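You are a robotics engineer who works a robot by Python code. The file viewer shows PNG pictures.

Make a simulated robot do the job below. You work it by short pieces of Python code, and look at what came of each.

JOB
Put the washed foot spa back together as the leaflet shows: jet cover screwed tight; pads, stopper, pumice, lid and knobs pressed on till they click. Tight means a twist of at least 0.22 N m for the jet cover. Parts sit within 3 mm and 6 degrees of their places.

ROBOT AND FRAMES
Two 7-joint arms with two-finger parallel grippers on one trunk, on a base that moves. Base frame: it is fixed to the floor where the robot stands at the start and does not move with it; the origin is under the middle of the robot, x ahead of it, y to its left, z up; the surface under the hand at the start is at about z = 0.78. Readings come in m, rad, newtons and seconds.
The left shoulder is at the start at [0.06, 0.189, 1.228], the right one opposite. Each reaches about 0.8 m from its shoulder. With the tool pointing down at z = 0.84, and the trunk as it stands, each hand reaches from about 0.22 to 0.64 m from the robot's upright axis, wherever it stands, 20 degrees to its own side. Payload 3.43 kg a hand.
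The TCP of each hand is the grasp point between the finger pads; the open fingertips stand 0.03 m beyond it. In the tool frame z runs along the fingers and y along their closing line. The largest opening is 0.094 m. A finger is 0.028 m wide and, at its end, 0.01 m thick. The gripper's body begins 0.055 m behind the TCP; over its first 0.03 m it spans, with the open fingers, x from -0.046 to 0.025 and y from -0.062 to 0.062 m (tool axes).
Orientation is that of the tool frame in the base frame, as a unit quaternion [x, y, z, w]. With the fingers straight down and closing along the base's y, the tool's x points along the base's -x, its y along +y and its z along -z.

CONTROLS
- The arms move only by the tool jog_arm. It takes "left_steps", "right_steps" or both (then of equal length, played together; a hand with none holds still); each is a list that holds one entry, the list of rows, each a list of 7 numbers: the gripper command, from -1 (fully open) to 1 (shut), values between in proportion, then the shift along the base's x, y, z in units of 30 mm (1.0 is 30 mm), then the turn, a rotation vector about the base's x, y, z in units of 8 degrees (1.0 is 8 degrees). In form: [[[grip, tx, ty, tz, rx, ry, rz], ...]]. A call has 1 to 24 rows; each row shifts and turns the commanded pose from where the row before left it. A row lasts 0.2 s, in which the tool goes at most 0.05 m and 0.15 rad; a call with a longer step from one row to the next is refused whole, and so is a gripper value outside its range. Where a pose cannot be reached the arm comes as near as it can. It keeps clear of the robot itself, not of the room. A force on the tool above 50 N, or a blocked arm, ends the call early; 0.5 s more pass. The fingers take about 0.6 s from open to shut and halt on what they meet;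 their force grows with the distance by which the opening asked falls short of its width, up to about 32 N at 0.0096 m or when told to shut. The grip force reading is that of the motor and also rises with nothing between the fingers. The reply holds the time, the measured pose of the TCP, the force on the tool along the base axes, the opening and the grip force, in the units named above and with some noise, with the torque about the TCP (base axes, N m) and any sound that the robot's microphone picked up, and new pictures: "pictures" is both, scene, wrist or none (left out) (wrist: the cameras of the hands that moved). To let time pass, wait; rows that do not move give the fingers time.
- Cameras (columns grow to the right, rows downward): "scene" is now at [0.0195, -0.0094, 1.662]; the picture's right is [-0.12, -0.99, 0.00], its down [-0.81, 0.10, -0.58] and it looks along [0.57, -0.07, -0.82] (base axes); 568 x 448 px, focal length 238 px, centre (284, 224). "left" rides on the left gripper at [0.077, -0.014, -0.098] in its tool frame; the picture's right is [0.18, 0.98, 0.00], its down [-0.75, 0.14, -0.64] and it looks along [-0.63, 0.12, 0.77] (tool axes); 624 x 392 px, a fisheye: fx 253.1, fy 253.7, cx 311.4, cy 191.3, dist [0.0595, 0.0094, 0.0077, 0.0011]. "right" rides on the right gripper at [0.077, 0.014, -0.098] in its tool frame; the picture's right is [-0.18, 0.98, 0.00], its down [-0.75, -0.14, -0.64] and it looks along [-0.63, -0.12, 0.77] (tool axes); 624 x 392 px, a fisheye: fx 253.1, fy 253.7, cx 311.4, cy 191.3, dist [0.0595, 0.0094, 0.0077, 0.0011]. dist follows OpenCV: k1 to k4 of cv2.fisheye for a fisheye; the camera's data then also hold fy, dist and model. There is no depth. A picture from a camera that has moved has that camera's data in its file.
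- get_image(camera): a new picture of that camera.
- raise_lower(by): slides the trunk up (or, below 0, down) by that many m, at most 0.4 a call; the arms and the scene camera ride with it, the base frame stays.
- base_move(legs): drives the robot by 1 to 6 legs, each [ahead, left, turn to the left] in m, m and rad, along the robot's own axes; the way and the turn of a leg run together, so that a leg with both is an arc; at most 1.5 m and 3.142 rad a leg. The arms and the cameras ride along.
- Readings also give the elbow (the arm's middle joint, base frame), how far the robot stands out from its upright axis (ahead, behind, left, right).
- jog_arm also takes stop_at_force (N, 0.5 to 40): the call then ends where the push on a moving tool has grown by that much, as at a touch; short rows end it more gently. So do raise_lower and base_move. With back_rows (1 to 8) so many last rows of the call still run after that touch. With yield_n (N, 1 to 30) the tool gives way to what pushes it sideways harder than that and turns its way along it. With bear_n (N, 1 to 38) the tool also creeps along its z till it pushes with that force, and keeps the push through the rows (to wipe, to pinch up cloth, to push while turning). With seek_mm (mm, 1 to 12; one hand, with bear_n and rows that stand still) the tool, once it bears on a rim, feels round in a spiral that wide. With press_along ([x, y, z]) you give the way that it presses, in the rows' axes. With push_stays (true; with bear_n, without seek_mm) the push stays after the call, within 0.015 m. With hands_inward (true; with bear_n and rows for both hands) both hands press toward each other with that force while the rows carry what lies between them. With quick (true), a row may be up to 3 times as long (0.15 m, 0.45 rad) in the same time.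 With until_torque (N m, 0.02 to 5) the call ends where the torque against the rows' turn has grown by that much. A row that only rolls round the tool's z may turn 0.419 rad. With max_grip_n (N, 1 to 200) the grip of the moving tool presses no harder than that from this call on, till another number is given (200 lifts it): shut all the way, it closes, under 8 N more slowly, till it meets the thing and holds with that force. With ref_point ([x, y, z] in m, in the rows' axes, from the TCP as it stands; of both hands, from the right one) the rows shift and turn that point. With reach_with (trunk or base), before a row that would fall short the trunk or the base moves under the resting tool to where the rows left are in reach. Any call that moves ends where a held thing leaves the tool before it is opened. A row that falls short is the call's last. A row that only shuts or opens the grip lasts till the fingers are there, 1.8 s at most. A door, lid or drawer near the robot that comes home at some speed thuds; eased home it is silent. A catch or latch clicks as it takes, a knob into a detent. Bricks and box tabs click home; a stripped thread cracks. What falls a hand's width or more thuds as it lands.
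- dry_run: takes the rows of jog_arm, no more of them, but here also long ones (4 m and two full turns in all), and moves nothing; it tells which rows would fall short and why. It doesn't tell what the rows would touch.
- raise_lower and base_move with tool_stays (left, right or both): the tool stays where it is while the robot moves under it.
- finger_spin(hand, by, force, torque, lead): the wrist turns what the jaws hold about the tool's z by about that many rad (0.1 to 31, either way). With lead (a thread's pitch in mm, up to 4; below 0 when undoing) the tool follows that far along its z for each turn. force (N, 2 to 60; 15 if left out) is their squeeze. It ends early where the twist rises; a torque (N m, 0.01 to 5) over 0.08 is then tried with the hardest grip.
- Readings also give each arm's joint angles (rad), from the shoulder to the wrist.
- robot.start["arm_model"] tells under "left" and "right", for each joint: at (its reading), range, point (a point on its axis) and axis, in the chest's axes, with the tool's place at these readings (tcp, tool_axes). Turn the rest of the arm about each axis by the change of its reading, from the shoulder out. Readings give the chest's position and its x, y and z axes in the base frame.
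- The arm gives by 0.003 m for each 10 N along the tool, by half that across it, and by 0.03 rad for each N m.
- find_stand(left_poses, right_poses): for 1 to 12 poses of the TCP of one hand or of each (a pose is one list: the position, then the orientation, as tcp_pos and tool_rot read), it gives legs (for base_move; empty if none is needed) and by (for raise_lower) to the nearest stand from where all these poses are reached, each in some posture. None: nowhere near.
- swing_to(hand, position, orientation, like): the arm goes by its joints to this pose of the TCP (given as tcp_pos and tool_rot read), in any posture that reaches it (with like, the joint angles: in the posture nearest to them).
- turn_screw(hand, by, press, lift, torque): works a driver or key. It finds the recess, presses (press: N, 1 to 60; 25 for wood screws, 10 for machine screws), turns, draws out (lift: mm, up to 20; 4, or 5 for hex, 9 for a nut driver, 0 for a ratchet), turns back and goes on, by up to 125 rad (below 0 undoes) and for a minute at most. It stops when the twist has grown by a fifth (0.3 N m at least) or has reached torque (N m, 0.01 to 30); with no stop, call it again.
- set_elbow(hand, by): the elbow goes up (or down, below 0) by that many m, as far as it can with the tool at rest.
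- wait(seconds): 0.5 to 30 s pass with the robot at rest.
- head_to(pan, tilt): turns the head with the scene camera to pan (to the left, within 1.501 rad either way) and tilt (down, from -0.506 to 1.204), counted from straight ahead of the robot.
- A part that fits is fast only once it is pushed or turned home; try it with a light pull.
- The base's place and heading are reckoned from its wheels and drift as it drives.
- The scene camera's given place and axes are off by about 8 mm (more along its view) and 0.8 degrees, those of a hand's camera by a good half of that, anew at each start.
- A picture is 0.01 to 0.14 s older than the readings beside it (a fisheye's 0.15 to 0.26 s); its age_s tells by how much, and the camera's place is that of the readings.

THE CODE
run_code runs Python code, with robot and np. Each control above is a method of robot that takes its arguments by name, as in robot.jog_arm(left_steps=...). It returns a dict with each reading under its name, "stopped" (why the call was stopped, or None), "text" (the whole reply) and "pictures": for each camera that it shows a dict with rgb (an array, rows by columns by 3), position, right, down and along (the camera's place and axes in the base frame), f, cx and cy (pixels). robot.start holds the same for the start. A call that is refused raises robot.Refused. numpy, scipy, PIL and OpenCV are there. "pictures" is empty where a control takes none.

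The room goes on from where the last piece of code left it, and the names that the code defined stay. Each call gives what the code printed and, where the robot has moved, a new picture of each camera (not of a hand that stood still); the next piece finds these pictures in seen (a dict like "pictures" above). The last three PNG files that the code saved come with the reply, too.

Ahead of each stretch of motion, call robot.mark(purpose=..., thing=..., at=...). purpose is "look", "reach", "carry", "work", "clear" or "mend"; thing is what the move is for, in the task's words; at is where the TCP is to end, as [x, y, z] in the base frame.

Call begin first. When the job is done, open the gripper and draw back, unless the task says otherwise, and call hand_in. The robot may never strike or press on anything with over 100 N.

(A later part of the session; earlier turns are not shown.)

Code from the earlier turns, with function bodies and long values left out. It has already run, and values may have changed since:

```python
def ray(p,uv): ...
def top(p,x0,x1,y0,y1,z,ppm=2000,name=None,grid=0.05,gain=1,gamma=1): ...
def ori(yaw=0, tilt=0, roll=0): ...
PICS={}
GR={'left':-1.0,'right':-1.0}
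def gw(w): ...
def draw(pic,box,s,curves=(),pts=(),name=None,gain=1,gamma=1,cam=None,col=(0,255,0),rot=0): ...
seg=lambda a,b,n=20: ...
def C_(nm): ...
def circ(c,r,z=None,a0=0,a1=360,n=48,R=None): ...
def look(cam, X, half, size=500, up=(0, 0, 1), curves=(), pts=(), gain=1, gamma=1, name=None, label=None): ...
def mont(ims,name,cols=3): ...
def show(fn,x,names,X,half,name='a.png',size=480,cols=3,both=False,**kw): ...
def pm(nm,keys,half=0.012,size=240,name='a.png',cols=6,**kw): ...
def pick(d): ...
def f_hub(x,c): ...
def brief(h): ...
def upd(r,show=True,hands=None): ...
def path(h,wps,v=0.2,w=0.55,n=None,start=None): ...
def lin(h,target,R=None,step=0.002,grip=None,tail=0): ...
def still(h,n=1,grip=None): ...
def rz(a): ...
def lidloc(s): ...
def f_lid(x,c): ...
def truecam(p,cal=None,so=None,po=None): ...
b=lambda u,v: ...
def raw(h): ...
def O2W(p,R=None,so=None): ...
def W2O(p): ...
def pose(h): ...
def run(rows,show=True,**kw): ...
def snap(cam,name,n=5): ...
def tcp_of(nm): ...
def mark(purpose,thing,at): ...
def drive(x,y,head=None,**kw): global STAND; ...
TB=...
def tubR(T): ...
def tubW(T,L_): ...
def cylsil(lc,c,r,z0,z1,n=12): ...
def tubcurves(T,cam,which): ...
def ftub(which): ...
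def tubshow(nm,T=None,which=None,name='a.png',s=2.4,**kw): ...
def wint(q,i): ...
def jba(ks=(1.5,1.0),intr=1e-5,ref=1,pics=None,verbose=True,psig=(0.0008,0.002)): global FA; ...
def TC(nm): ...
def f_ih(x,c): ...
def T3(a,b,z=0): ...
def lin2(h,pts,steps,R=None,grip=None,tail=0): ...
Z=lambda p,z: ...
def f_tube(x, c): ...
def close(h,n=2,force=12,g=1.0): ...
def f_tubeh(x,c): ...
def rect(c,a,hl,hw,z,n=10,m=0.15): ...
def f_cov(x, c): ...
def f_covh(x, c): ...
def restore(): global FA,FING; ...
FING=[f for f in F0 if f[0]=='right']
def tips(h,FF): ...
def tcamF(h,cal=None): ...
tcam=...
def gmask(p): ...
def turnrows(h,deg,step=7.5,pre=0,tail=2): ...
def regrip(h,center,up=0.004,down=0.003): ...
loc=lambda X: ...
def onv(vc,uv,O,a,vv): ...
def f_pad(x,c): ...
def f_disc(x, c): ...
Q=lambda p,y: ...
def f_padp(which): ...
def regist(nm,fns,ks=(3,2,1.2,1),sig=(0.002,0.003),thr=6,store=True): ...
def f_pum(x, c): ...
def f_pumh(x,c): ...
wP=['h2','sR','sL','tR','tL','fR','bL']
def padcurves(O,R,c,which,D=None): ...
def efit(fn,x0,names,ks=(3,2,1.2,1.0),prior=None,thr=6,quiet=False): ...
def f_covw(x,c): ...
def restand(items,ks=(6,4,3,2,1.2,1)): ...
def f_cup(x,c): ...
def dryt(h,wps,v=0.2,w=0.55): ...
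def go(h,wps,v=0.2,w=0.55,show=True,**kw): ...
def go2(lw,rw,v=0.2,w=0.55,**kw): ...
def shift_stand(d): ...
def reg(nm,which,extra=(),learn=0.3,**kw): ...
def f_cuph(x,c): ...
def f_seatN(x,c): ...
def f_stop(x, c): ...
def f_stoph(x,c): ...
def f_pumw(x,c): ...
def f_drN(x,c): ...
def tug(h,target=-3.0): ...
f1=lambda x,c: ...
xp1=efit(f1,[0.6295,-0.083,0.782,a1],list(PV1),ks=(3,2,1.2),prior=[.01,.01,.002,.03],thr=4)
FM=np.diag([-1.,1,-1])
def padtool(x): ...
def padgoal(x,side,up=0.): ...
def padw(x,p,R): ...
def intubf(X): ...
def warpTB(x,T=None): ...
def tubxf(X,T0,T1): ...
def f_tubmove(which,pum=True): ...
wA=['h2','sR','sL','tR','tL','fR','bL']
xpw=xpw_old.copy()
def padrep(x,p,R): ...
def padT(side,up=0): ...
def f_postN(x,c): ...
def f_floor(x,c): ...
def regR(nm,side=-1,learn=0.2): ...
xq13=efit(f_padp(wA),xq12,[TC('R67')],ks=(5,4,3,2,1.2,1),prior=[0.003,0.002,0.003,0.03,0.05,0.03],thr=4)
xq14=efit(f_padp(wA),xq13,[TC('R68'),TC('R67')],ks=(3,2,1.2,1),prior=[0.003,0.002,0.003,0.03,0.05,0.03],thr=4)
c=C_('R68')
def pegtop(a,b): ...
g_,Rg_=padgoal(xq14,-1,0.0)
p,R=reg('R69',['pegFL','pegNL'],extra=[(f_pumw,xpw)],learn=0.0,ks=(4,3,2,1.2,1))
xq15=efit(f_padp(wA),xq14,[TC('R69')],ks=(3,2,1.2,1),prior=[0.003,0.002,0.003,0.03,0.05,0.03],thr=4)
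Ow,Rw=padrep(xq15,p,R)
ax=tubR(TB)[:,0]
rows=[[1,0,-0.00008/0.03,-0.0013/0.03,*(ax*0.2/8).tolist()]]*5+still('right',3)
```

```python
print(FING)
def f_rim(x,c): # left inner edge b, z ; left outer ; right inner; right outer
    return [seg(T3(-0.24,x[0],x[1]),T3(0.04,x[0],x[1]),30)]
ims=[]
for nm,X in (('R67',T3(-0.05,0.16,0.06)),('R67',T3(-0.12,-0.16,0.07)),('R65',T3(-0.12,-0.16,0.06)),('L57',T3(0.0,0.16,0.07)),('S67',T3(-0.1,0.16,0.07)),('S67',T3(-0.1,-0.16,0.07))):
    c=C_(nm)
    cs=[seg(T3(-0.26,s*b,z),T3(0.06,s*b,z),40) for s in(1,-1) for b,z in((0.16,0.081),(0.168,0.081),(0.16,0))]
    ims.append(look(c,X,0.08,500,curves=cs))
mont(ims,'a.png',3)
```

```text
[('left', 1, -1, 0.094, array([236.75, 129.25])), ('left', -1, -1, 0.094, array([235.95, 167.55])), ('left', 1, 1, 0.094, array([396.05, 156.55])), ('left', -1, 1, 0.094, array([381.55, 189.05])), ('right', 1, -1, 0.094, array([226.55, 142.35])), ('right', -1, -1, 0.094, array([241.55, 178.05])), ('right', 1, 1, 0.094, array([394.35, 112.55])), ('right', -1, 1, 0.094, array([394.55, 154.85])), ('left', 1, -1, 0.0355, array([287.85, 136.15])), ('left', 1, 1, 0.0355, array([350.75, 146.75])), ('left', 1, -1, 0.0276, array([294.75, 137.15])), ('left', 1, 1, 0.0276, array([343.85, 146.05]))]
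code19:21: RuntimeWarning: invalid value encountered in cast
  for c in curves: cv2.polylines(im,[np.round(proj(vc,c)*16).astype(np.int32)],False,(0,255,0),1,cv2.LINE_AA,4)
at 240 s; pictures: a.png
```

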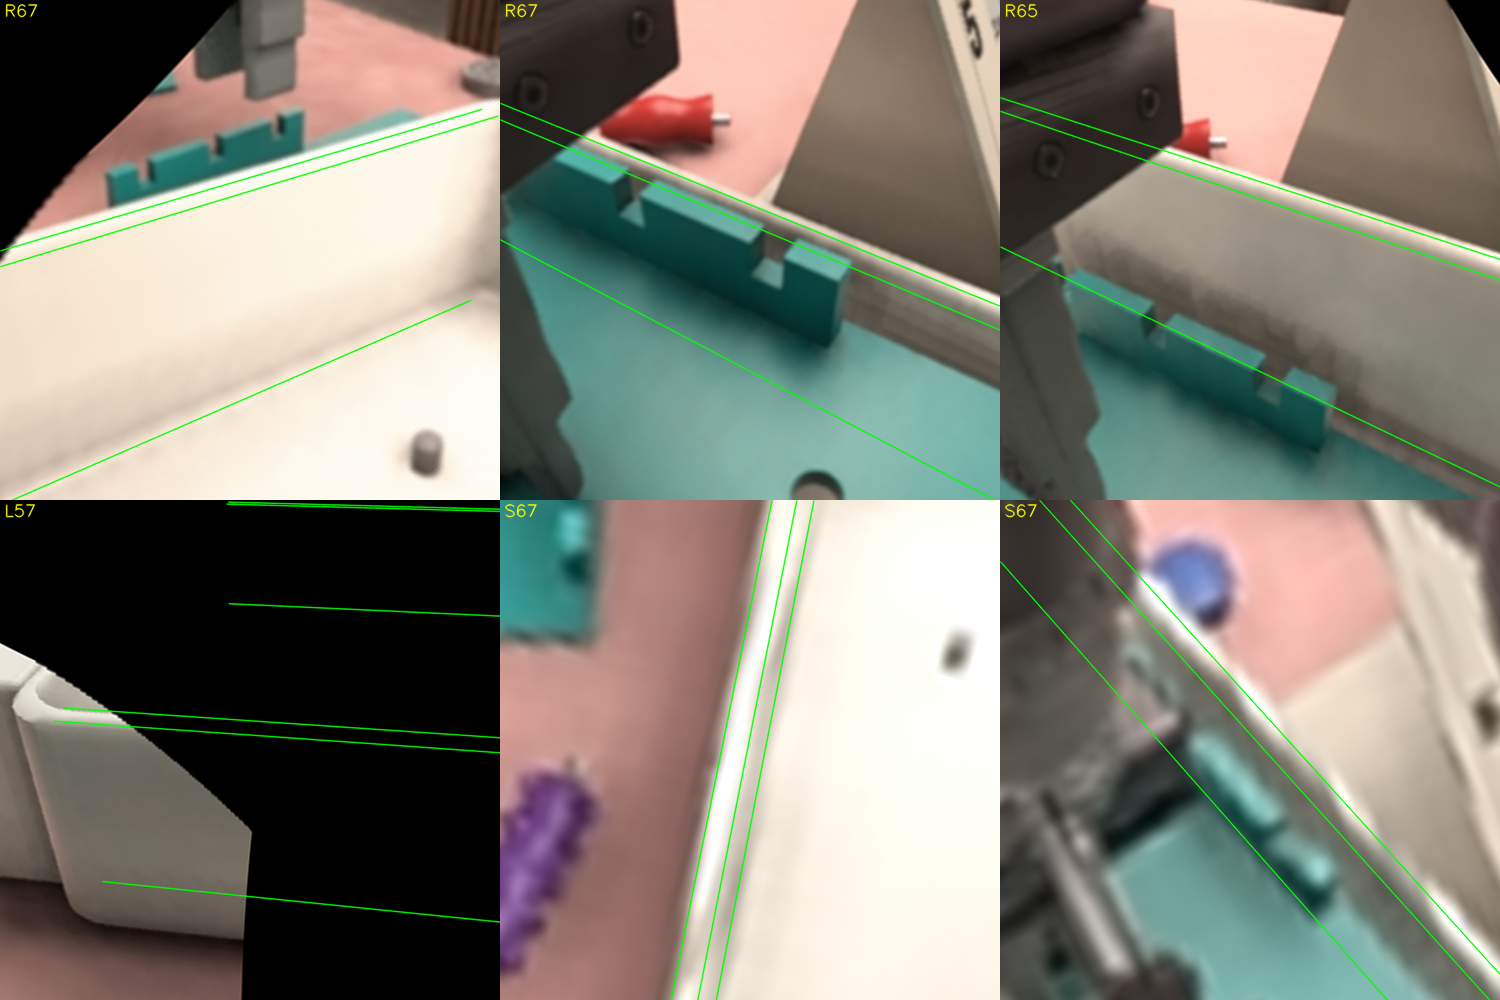

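```python
p=pose('right')[0]
mark('clear','right roller tray',Z(p,0.93))
rows=[[1,0,0.00005/0.03,0.0034/0.03,*(-ax*0.33/8).tolist()]]*3+still('right',1)+still('right',2,gw(0.02))
r=run({'right':rows})
ims=[]
for nm in('R1','R9','R16','R27','R51','R67','S2','S67'):
    ims.append(look(C_(nm),[0.65,-0.66,0.79],0.08,400,up=(1,0,0)))
mont(ims,'a.png',4)
mont([top(C_(nm),0.52,0.84,-0.76,-0.50,0.791,2000) for nm in('R9','R27','S2')],'b.png',3)
```

```text
time_s: 241.3 | right_tcp_pos: [0.5169, -0.4145, 0.8411] | right_tool_rot: [0.031, 1.0, 0.001, 0.001] | right_force: [-0.4, -0.2, 0.2] | right_mean force: [0.24, 0.08, -0.28] | right_wrist_torque: [0.02, 0.0, 0.01] | right_gripper_width: 0.0196 | right_finger_force: 0.1 | right_joint angles: [-0.086, 0.499, 1.134, 1.497, 0.133, 0.005, -0.066] | stops so far: 1, the hardest at 65 N
at 241 s; pictures: scene, right, a.png, b.png
```

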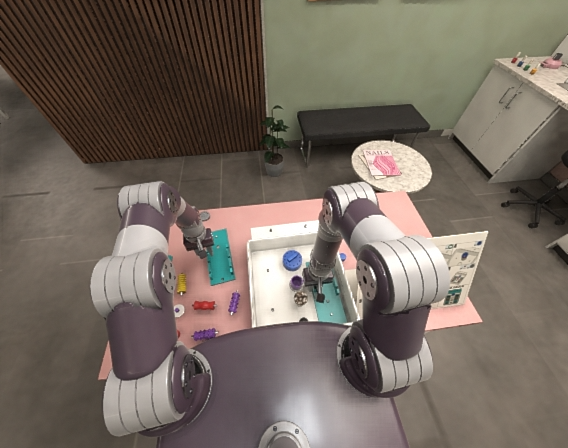

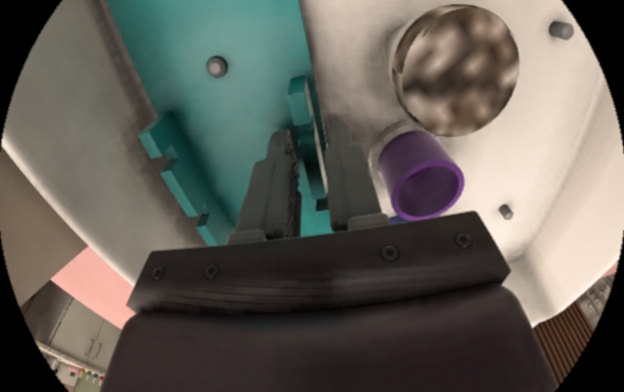

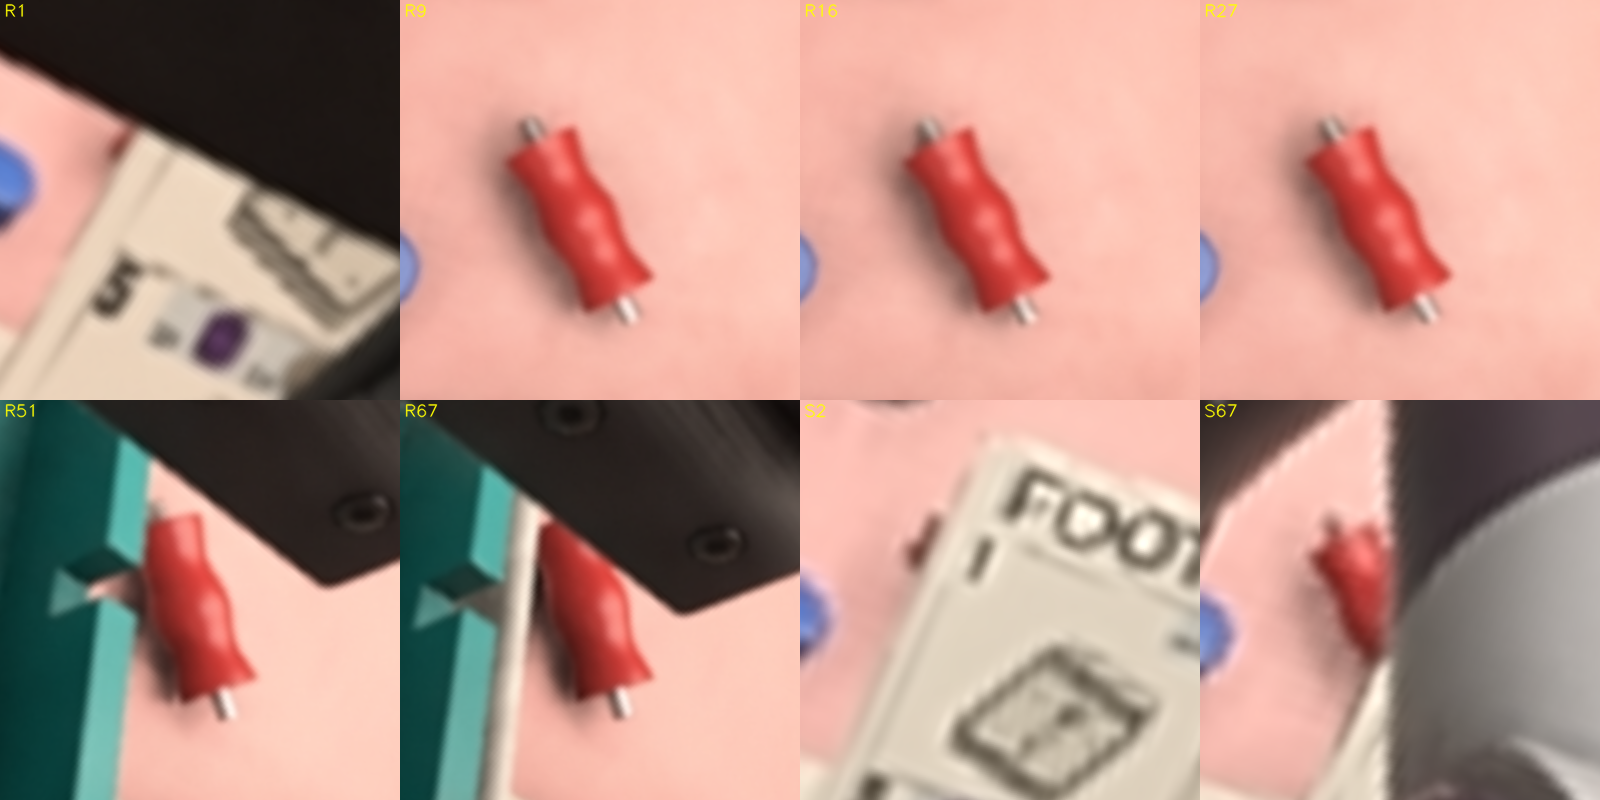

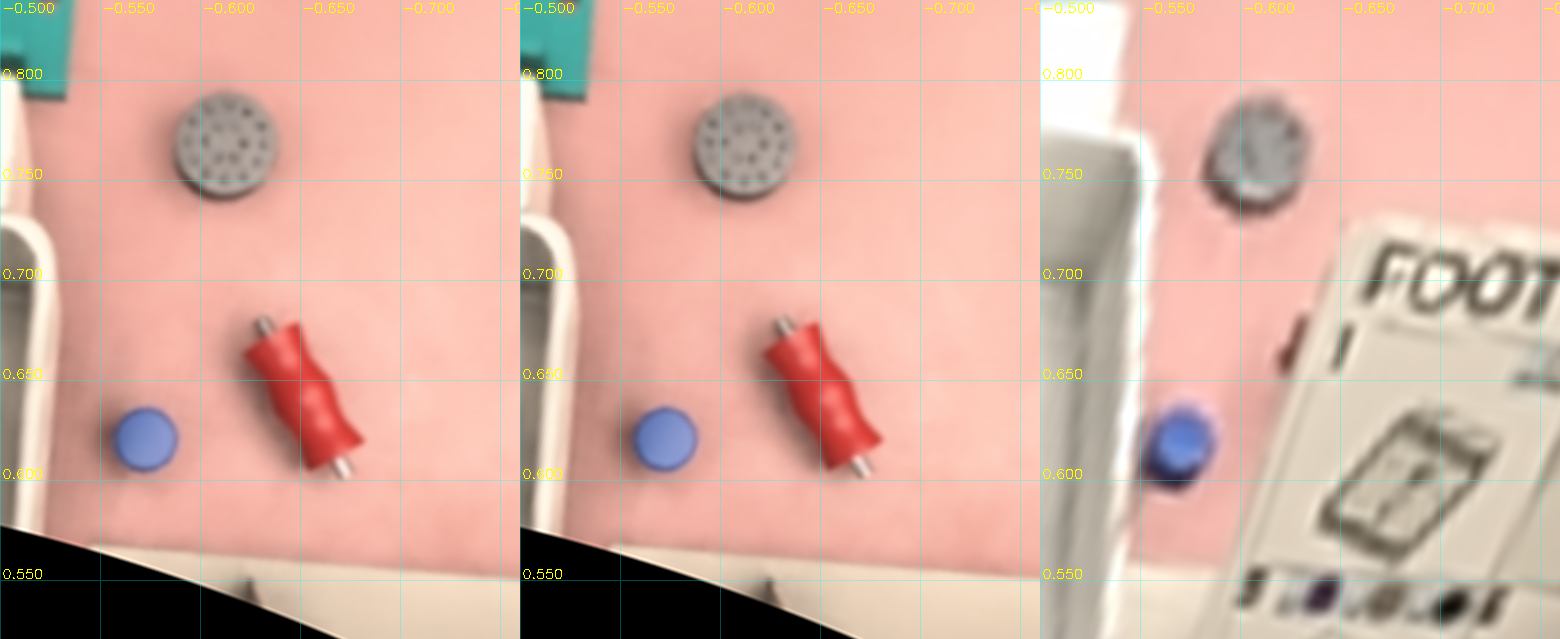

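```python
L70=snap('left','L70')
wL=['sR','sL','tR','tL','fR','fL','e1']
x1=efit(f_padp(wL),np.r_[xp1,0,0],['L70'],ks=(6,4,3,2,1.2,1),prior=[0.005,0.005,0.003,0.03,0.004,0.004],thr=4)
c=C_('L70');draw(PICS['L70'],(150,0,450,260),4,f_padp(wL)(x1,c),cam=c,name='a.png')
RL=dict(hl=0.034,ha=0.0455,ra=0.0033,re=0.0152)
def rolax(x): return np.array([np.cos(x[3])*np.cos(x[4]),np.sin(x[3])*np.cos(x[4]),np.sin(x[4])])
def rolcurves(O,d,c,D,which=('a+','a-','t+','t-','e+','e-')):
    out=[];cp_=c['position']
    for s,t in((1,'+'),(-1,'-')):
        E=O+s*d*D['hl'];v=cp_-E;n=np.cross(d,v);n/=np.linalg.norm(n);m=np.cross(n,d);m*=np.sign(m@v);face=s*(v@d)>0
        arc=lambda C,r,a0,a1,k: C+r*(np.cos(np.radians(np.linspace(a0,a1,k)))[:,None]*m+np.sin(np.radians(np.linspace(a0,a1,k)))[:,None]*n)
        tn=abs(v@d)/abs(v@m)
        if 'a'+t in which:
            l0=D['hl']+0.002+(0 if face else min(0.007,D['re']*tn))
            out+=[seg(O+s*d*l0+sg*n*D['ra'],O+s*d*(D['ha']-0.001)+sg*n*D['ra'],6) for sg in(1,-1)]
        if 't'+t in which: out+=[arc(O+s*d*D['ha'],D['ra'],*((130,230) if face else(-50,50)),6)]
        if 'e'+t in which:
            if face: out+=[arc(E,D['re'],95,160,8),arc(E,D['re'],200,265,8)]
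            else: out+=[arc(E,D['re'],-80,80,18)]
        if 'E'+t in which: out+=[arc(E,D['re'],-70,70,16)]
    return out
def f_rol(D,which=('a+','a-','t+','t-','e+','e-')): return lambda x,c:rolcurves(x[:3],rolax(x),c,D,which)
def f_rolD(which=('a+','a-','t+','t-','e+','e-')): return lambda x,c:rolcurves(x[:3],rolax(x),c,dict(hl=x[5],ha=x[6],ra=x[7],re=x[8]),which)
xr2=efit(f_rolD(),[0.642,-0.652,0.7915,np.radians(27.7),0,0.034,0.0455,0.0033,0.0152],['R9','R27'],ks=(4,3,2,1.2,1),prior=[0.01,0.01,0.0005,0.1,0.001,0.003,0.003,0.001,0.002],thr=4)
show(f_rolD(),xr2,['R9','R27','R67'],xr2[:3],0.06,name='b.png',up=(1,0,0))
Rw1=rz(x1[3]);R1_=ori(np.degrees(x1[3])+180)
G1=x1[:3]+Rw1@[-0.0945,-0.0399,0.038]-R1_.apply([0.002,0.0007,0]);print(G1,pose('left')[0],np.degrees(x1[3])+180)
```

```text
fit [ 0.6294 -0.0824  0.784  -3.0748  0.002   0.0026] n 167 of 200 mad px 0.2
fit [ 0.6412 -0.6499  0.7915  0.5006 -0.      0.0338  0.0452  0.0001  0.0138] n 144 of 144 mad px 0.1
[ 0.723  -0.0369  0.822 ] [ 0.7206 -0.0374  0.8705] 3.82606843469199
at 241 s; pictures: a.png, b.png
```

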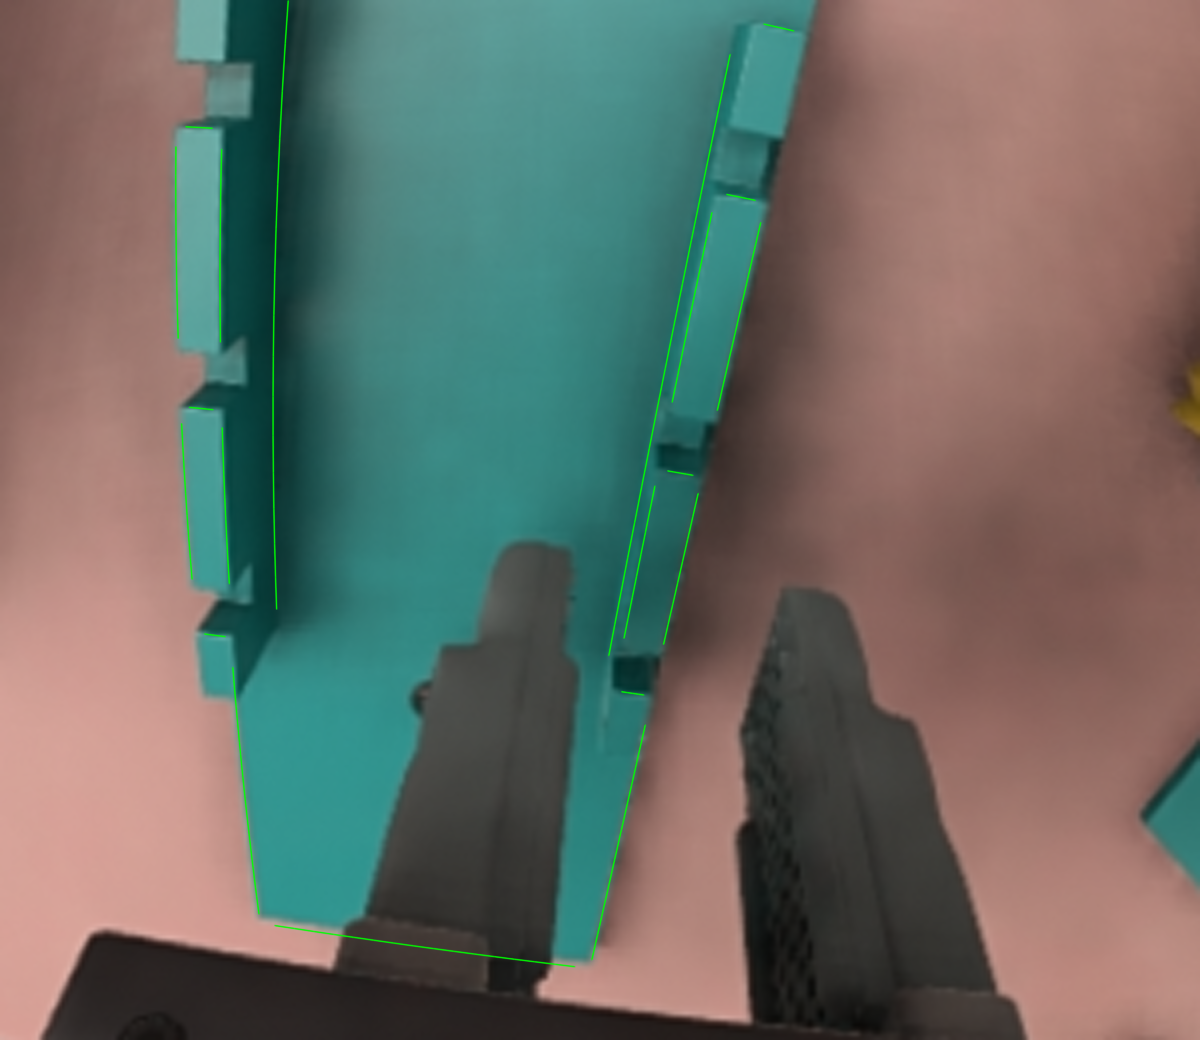

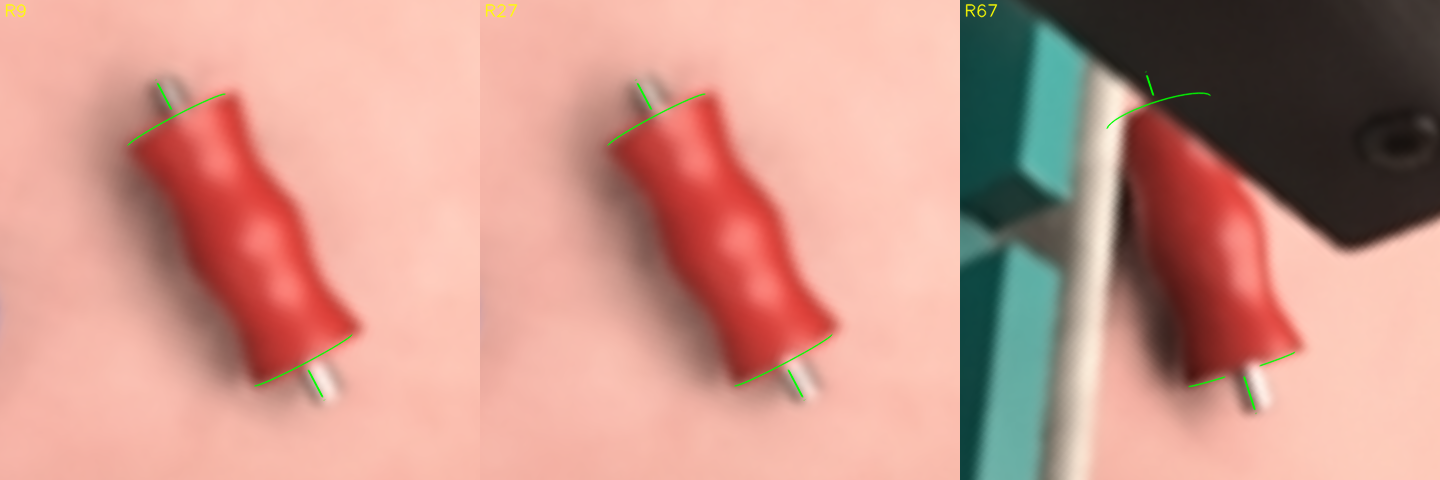

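```python
pr=pose('right')[0]
Rr2=ori(28.5-180);Pr2=np.array([0.6415,-0.6515,0.872])-Rr2.apply([0.002,0,0])
rw=[(Z(pr,0.90),ori(-4),None),(np.array([0.545,-0.42,0.94]),ori(-12),None),(np.array([0.65,-0.50,0.95]),ori(-70),gw(0.05)),(np.array([0.655,-0.62,0.93]),ori(-135),None),(Pr2,Rr2,None)]
lw=[(G1,R1_,None)]
print(dryt('right',rw))
rows=path('right',rw,0.2,0.65);print(len(rows));print(np.round(rows,2))
```

```text
every row is in reach
24
[[ 0.57  0.    0.    0.33 -0.    0.   -0.  ]
 [ 0.57  0.05 -0.01  0.93 -0.01  0.01 -0.06]
 [ 0.57  0.39 -0.06  1.15 -0.    0.01 -0.38]
 [-0.06  0.62 -0.18  0.71 -0.    0.   -0.75]
 [-0.06  0.51 -0.29  0.22 -0.   -0.   -0.88]
 [-0.06  0.44 -0.34  0.04 -0.   -0.   -0.91]
 [-0.06  0.44 -0.34  0.04 -0.   -0.   -0.91]
 [-0.06  0.44 -0.34  0.04 -0.   -0.   -0.91]
 [-0.06  0.44 -0.34  0.04 -0.   -0.   -0.91]
 [-0.06  0.44 -0.34  0.04 -0.   -0.   -0.91]
 [-0.06  0.43 -0.34  0.04 -0.   -0.   -0.91]
 [-0.06  0.29 -0.38  0.   -0.   -0.   -0.91]
 [-0.06  0.09 -0.43 -0.05 -0.   -0.   -0.91]
 [-0.06  0.02 -0.45 -0.07 -0.   -0.   -0.91]
 [-0.06  0.02 -0.45 -0.07 -0.   -0.   -0.91]
 [-0.06  0.02 -0.45 -0.07 -0.   -0.   -0.91]
 [-0.06  0.02 -0.45 -0.07 -0.   -0.   -0.91]
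 [-0.06  0.02 -0.45 -0.07 -0.   -0.   -0.91]
 [-0.06  0.02 -0.45 -0.07 -0.   -0.   -0.91]
 [-0.06  0.01 -0.45 -0.1  -0.   -0.   -0.91]
 [-0.06 -0.08 -0.46 -0.38 -0.   -0.   -0.91]
 [-0.06 -0.19 -0.47 -0.74 -0.    0.   -0.91]
 [-0.06 -0.16 -0.35 -0.62 -0.    0.   -0.66]
 [-0.06 -0.06 -0.12 -0.21 -0.   -0.   -0.23]]
at 241 s; pictures: scene
```

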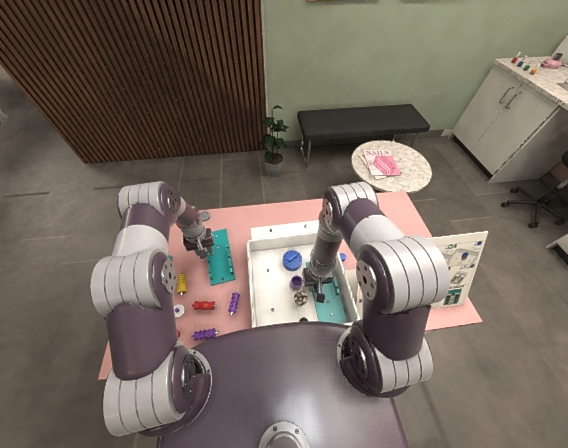

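```python
_path1=path
def path(h,wps,v=0.2,w=0.55,n=None,start=None):
    rows=_path1(h,wps,v,w,n=n,start=start);g=[GR[h]]*2+[r_[0] for r_ in rows]
    for r_,g_ in zip(rows[:-1],g): r_[0]=float(g_)
    return rows
mark('reach','left roller tray and red roller',G1)
rows=path('right',rw,0.2,0.65)
lrows=lin2('left',[G1],[0.007],R=R1_);lrows+=still('left',len(rows)-len(lrows))
r=run({'left':lrows,'right':rows})
L71=snap('left','L71');R71=snap('right','R71')
x1b=efit(f_padp(['sR','tR','tL','fL']),x1,['L71'],ks=(5,4,3,2,1.2,1),prior=[0.005,0.005,0.003,0.03,0.004,0.004],thr=4)
p,R=pose('left');print('rail in tool',R.inv().apply(x1b[:3]+rz(x1b[3])@[-0.0945,-0.0399,0]-p))
c=C_('L71');draw(PICS['L71'],(150,0,450,260),4,f_padp(wL)(x1b,c),cam=c,name='a.png');
```

```text
time_s: 246.8 | left_tcp_pos: [0.7242, -0.0365, 0.8233] | left_tool_rot: [-0.035, 0.999, 0.003, -0.001] | left_force: [0.4, 0.0, -0.5] | left_wrist_torque: [0.0, 0.02, 0.0] | left_gripper_width: 0.0298 | left_finger_force: 0.0 | left_joint angles: [0.089, 1.129, 0.408, 1.176, -0.012, 0.426, 0.072] | right_tcp_pos: [0.6447, -0.6523, 0.8714] | right_tool_rot: [0.969, 0.246, -0.004, 0.0] | right_force: [0.8, 0.1, -0.1] | right_wrist_torque: [0.01, 0.03, -0.01] | right_gripper_width: 0.0494 | right_finger_force: 0.1 | right_joint angles: [0.452, 0.949, 0.564, 1.066, -0.009, 0.564, 2.119] | stops so far: 1, the hardest at 65 N
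fit [ 0.6294 -0.0824  0.7842 -3.0733  0.0004  0.0013] n 101 of 144 mad px 0.23
rail in tool [0.0019 0.002  0.0386]
at 247 s; pictures: scene, right, left, a.png
```

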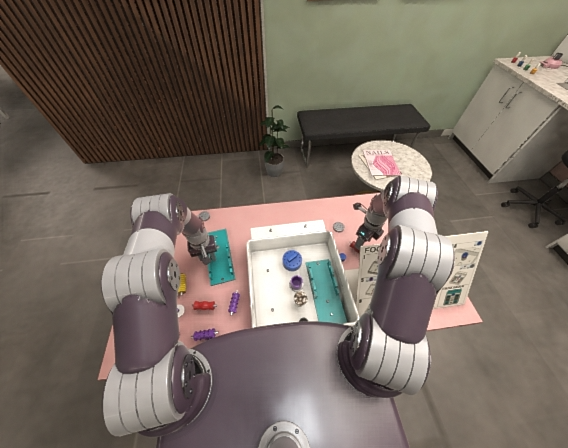

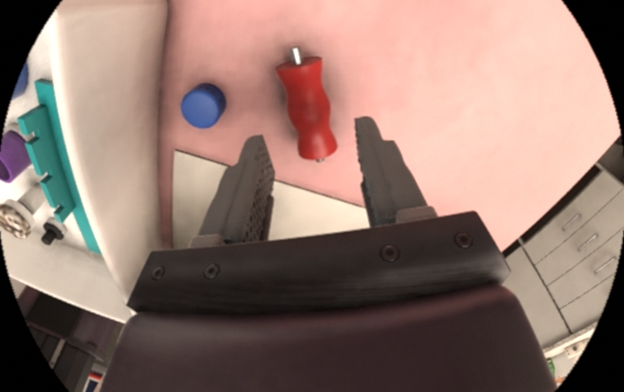

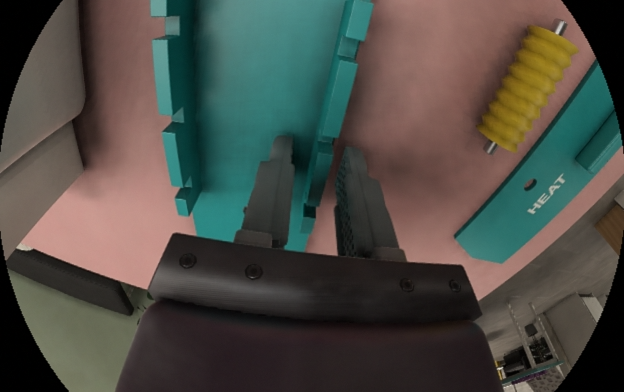

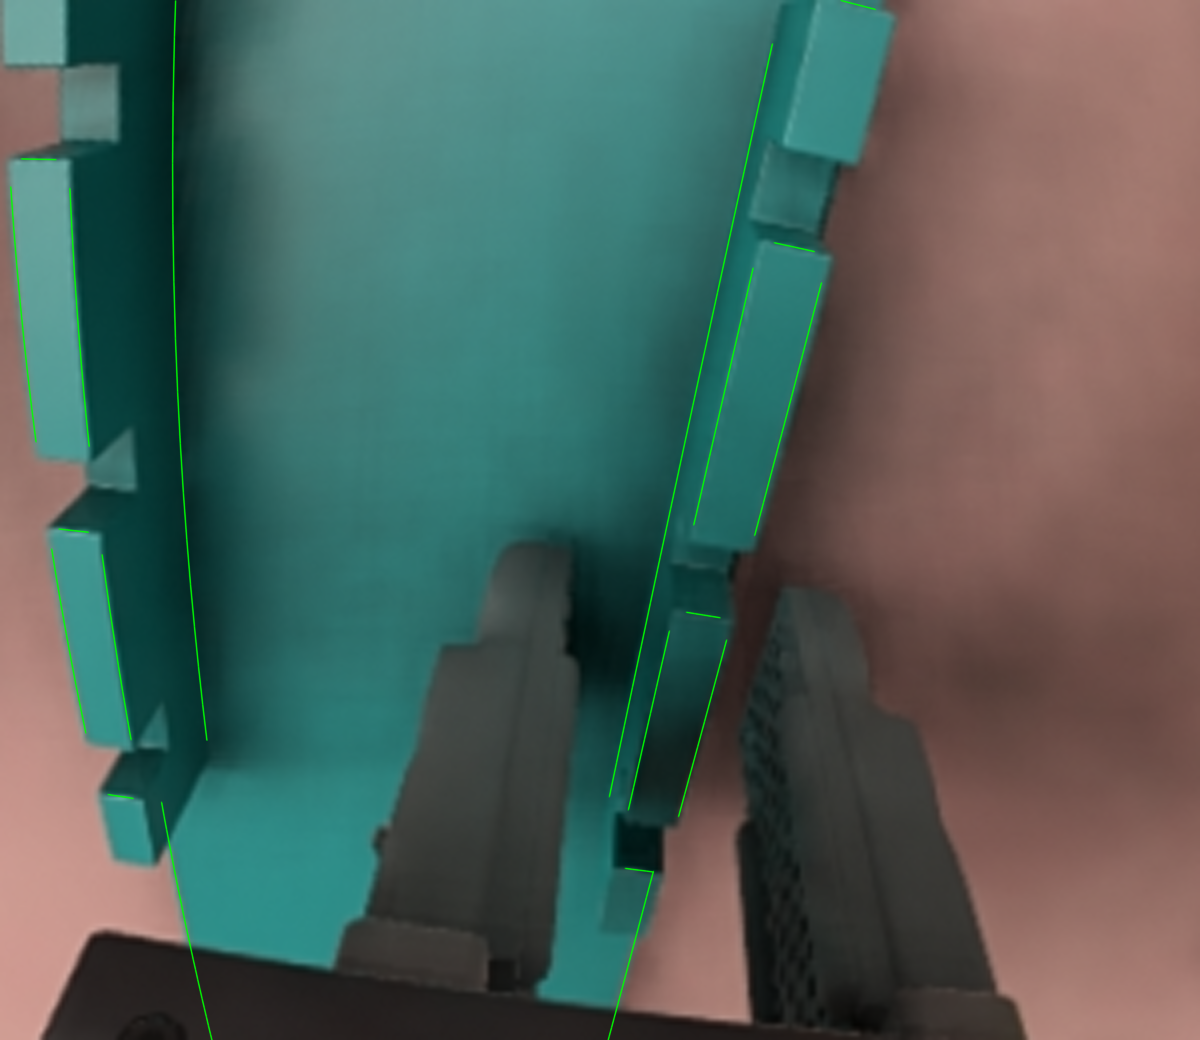

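```python
def revsil(O,d,c,ss,rr,dr):
    out=[]
    for sg in(1,-1):
        P=[]
        for s,r_,k in zip(ss,rr,dr):
            C=O+s*d;v=c['position']-C;n=np.cross(d,v);n/=np.linalg.norm(n);m=np.cross(n,d);m*=np.sign(m@v)
            cf=np.clip((k*(d@v)+r_)/(m@v),-0.95,0.95);P.append(C+r_*(cf*m+sg*np.sqrt(1-cf*cf)*n))
        out.append(np.array(P))
    return out
def redsil(O,d,c,r0,A,hl):
    ss=np.linspace(-0.028,0.028,30);k=2*np.pi/hl
    return revsil(O,d,c,ss,r0-A+A*np.cos(k*ss),-A*k*np.sin(k*ss))
def f_redD(x,c): return redsil(x[:3],rolax(x),c,x[5],x[6],x[7])+rolcurves(x[:3],rolax(x),c,dict(RL,hl=x[7],re=x[8]),('e+','e-'))
xr2=efit(f_redD,[0.6415,-0.6515,0.7915,np.radians(28.5),0,0.015,0.0015,0.034,0.0152],['R71'],ks=(6,4,3,2,1.2,1),prior=[0.01,0.01,0.0005,0.1,0.001,0.002,0.001,0.002,0.002],thr=4)
xr2b=efit(f_redD,xr2,['R71','R9'],ks=(3,2,1.2,1),prior=[0.01,0.01,0.005,0.1,0.01,0.002,0.001,0.002,0.002],thr=4)
fv=lambda x,c:f_redD(x,c)+rolcurves(x[:3],rolax(x),c,RL,('a+','a-','t+','t-'))
show(fv,xr2,['R71','R9'],xr2[:3],0.055,name='b.png',up=(1,0,0),both=True,cols=4,size=420)
```

```text
fit [ 0.6442 -0.6495  0.7915  0.5025  0.      0.0154  0.0016  0.0341  0.0156] n 94 of 94 mad px 0.1
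fit [ 0.6431 -0.6502  0.791   0.5075  0.0016  0.0154  0.0015  0.0356  0.0145] n 158 of 190 mad px 0.15
at 247 s; pictures: b.png
```

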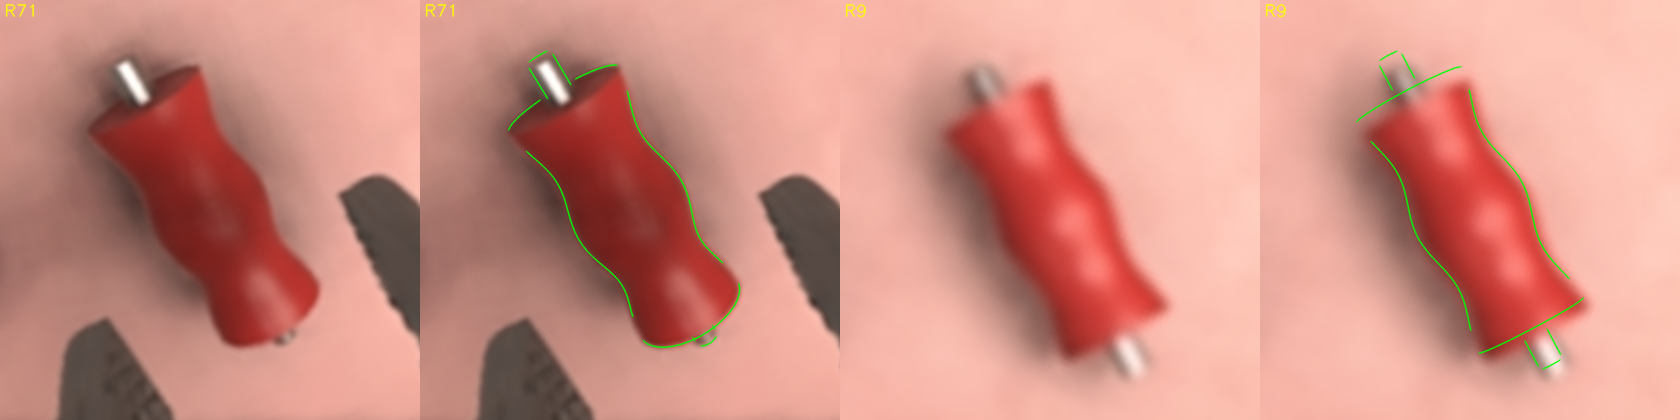

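```python
RL.update(ha=0.0445,ra=0.003,re=0.0155,hl=0.034)
tc=tcam('left')
def onx(c,uv,x0):
    v=ray(c,np.array(uv,float));t=(x0-c['position'][0])/v[0];return c['position']+t*v
for nm_,pts in [('L71',[(505,545),(572,545),(480,645),(440,647),(578,665),(368,915),(340,935),(783,590),(835,593),(873,705),(917,722),(975,990)])]:
    for q in pts:
        uv=(np.array(q)+0.5)/4-0.5+[150,0];print(q,[(onx(tc,uv,x0)*1000).round(1)[1:] for x0 in(0.012,0.016)])
ims=[look(C_('R67'),[0.722,-0.036,0.87],0.06,600),look(C_('R57'),[0.722,-0.036,0.87],0.06,600)]
for nm in('L9','L14'): ims.append(look(TC(nm),[0,0,-0.01],0.06,600))
mont(ims,'a.png',2)
```

```text
(505, 545) [array([-24.3,  35.1]), array([-23.8,  27.7])]
(572, 545) [array([-14.7,  38.3]), array([-14.8,  30.7])]
(480, 645) [array([-24.2,   8.7]), array([-23.7,   2.8])]
(440, 647) [array([-28.9,   7. ]), array([-28.1,   1.2])]
(578, 665) [array([-11.9,   7.6]), array([-12.1,   1.7])]
(368, 915) [array([-28.4, -36.2]), array([-27.7, -39.5])]
(340, 935) [array([-30.4, -38.9]), array([-29.5, -42.1])]
(783, 590) [array([17. , 35.4]), array([15.2, 28. ])]
(835, 593) [array([25.5, 37.5]), array([23.1, 29.9])]
(873, 705) [array([26.4,  9.2]), array([24. ,  3.3])]
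(917, 722) [array([32.1,  7. ]), array([29.4,  1.2])]
(975, 990) [array([ 29.5, -36.4]), array([ 26.9, -39.7])]
at 247 s; pictures: a.png
```

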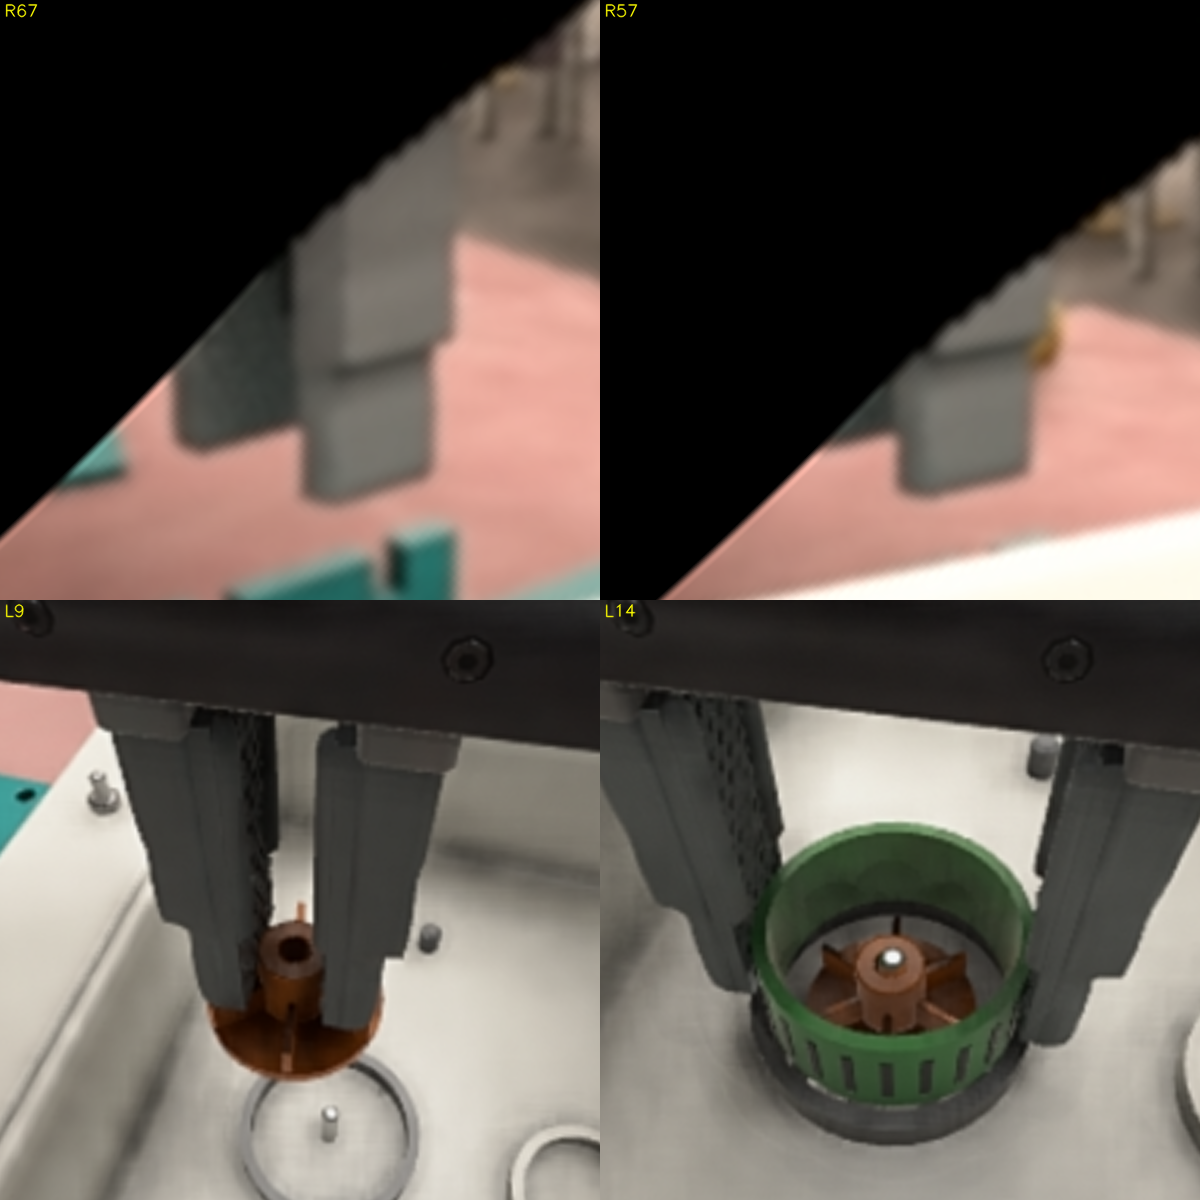

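```python
Rr2=ori(np.degrees(xr2[3])-180);Gr2=Z(xr2[:3],0.817)-Rr2.apply([0.002,0,0])
mark('reach','left roller tray and red roller',Gr2)
rows=lin2('right',[Z(Gr2,0.845),Gr2],[0.014,0.01],R=Rr2,tail=2)
pl=pose('left')[0]
lrows=lin2('left',[pl+[0,0.0013,-0.0005]],[0.002],tail=1);lrows+=still('left',len(rows)-len(lrows),1.0)
r=run({'left':lrows,'right':rows})
R72=snap('right','R72')
def f_red(x,c): return redsil(x[:3],rolax(x),c,0.0154,0.0016,0.0341)+rolcurves(x[:3],rolax(x),c,RL,('e+','e-'))
x_=efit(f_red,xr2[:5],['R72'],ks=(5,4,3,2,1.2,1),prior=[0.01,0.01,0.002,0.1,0.001],thr=4)
p,R=pose('right');print('roller in tool',R.inv().apply(x_[:3]-p))
show(f_red,x_,['R72'],x_[:3],0.06,name='b.png',size=600)
```

```text
time_s: 248.8 | left_tcp_pos: [0.7246, -0.0349, 0.8213] | left_tool_rot: [-0.034, 0.999, 0.0, -0.001] | left_force: [-0.4, 0.0, -0.1] | left_mean force: [-0.19, -0.11, 0.29] | left_wrist_torque: [0.06, -0.09, -0.02] | left_gripper_width: 0.0077 | left_finger_force: 32.4 | left_joint angles: [0.094, 1.133, 0.407, 1.173, 0.003, 0.428, 0.051] | right_tcp_pos: [0.6475, -0.6488, 0.8179] | right_tool_rot: [0.968, 0.252, 0.002, -0.002] | right_force: [-0.1, -0.2, 0.1] | right_mean force: [0.06, -0.09, -0.27] | right_wrist_torque: [0.01, 0.01, 0.01] | right_gripper_width: 0.0494 | right_finger_force: 0.1 | right_joint angles: [0.445, 1.122, 0.543, 0.955, 0.012, 0.522, 2.096] | stops so far: 1, the hardest at 65 N
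fit [ 0.6432 -0.6498  0.7926  0.5078  0.0001] n 75 of 94 mad px 0.23
roller in tool [ 0.0006 -0.0004  0.0256]
at 249 s; pictures: scene, right, left, b.png
```

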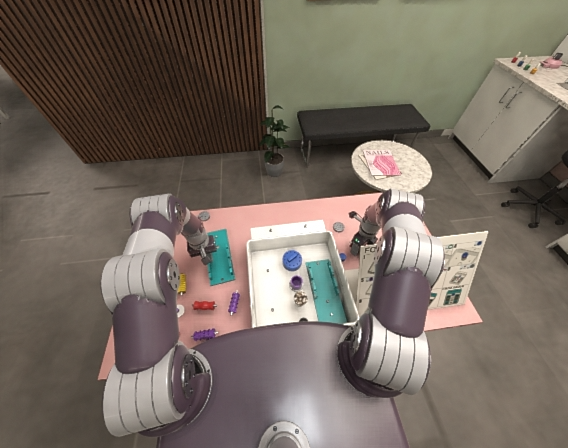

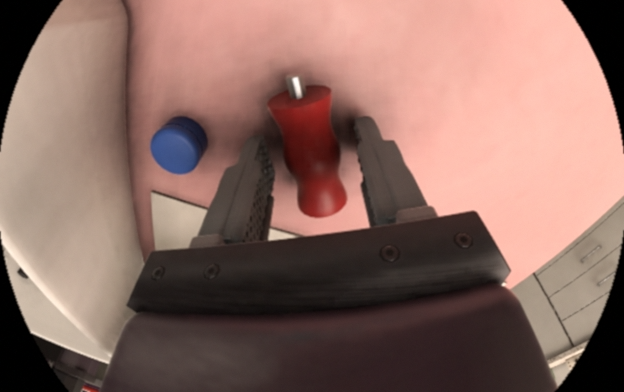

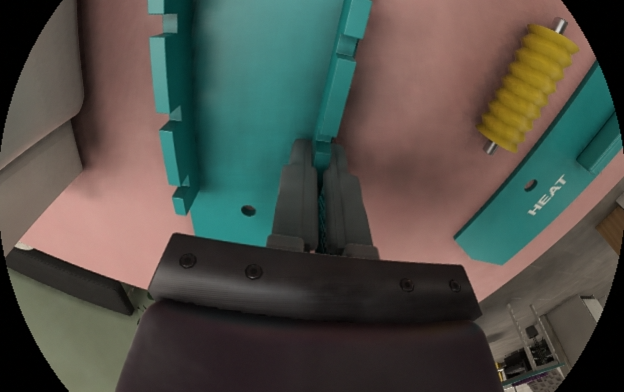

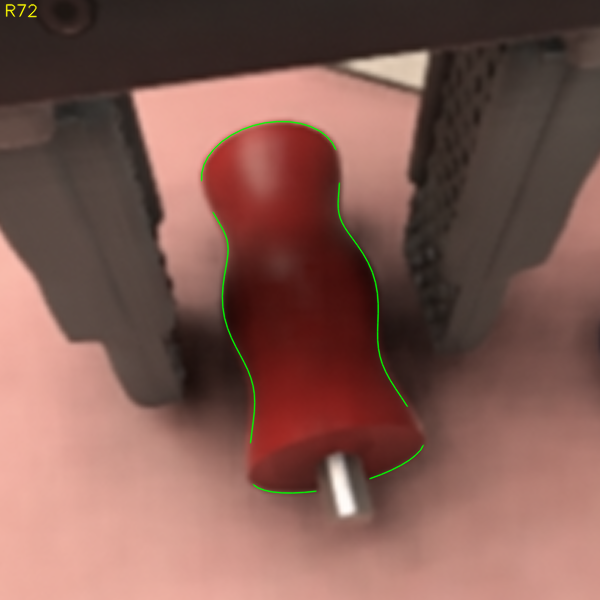

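```python
r=run({'right':[[GR['right'],0.0008/0.03,0.0004/0.03,-0.002/0.03,0,0,0]]+still('right',1)+still('right',3,1.0)},max_grip_n=15)
L72=snap('left','L72')
p,R=pose('left')
FMm=FM
xL0=np.r_[FM@R.inv().apply(x1b[:3]-p),np.pi,0,0];xL0[1]=-0.0392;print(xL0)
wM=['h2','sR','tR','tL','fL']
xL=efit(f_padp(wM),xL0,[TC('L72')],ks=(5,4,3,2,1.2,1),prior=[0.004,0.003,0.003,0.03,0.02,0.02],thr=4)
draw(PICS['L72'],(130,0,430,260),4,f_padp(wM)(xL,TC('L72')),cam=TC('L72'),name='a.png')
gl,Rgl=padgoal(xL,1);print(gl,(Rgl*ori(-184).inv()).as_rotvec(degrees=True))
pr=pose('right')[0]
lw=[(Z(p,0.90),R,None),(np.array([0.70,-0.07,0.965]),ori(-20),None),(np.array([0.62,-0.18,0.97]),ori(-100),None),(Z(gl,0.96),ori(-180),None),(Z(gl,0.93),Rgl,None)]
rw=[(Z(pr,0.88),Rr2,None),(np.array([0.655,-0.63,0.935]),ori(-145),None),(np.array([0.65,-0.56,0.945]),ori(-120),None)]
print(dryt('left',lw,0.2,0.6),dryt('right',rw),len(path('left',lw,0.2,0.6)))
```

```text
time_s: 251.0 | right_tcp_pos: [0.6483, -0.6475, 0.8161] | right_tool_rot: [0.967, 0.255, 0.002, -0.001] | right_force: [-0.3, -0.2, -0.1] | right_mean force: [-0.11, 0.05, 0.16] | right_wrist_torque: [0.02, 0.0, 0.0] | right_gripper_width: 0.0304 | right_finger_force: 15.8 | right_joint angles: [0.442, 1.131, 0.539, 0.948, 0.009, 0.52, 2.096] | stops so far: 1, the hardest at 65 N
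[-0.0964 -0.0392 -0.0379  3.1416  0.      0.    ]
fit [-0.0975 -0.0386 -0.0369  3.136   0.0139 -0.0079] n 86 of 164 mad px 0.12
[ 0.5212 -0.2931  0.838 ] [-0.7586  0.506   0.3145]
every row is in reach every row is in reach 32
at 251 s; pictures: scene, right, a.png
```

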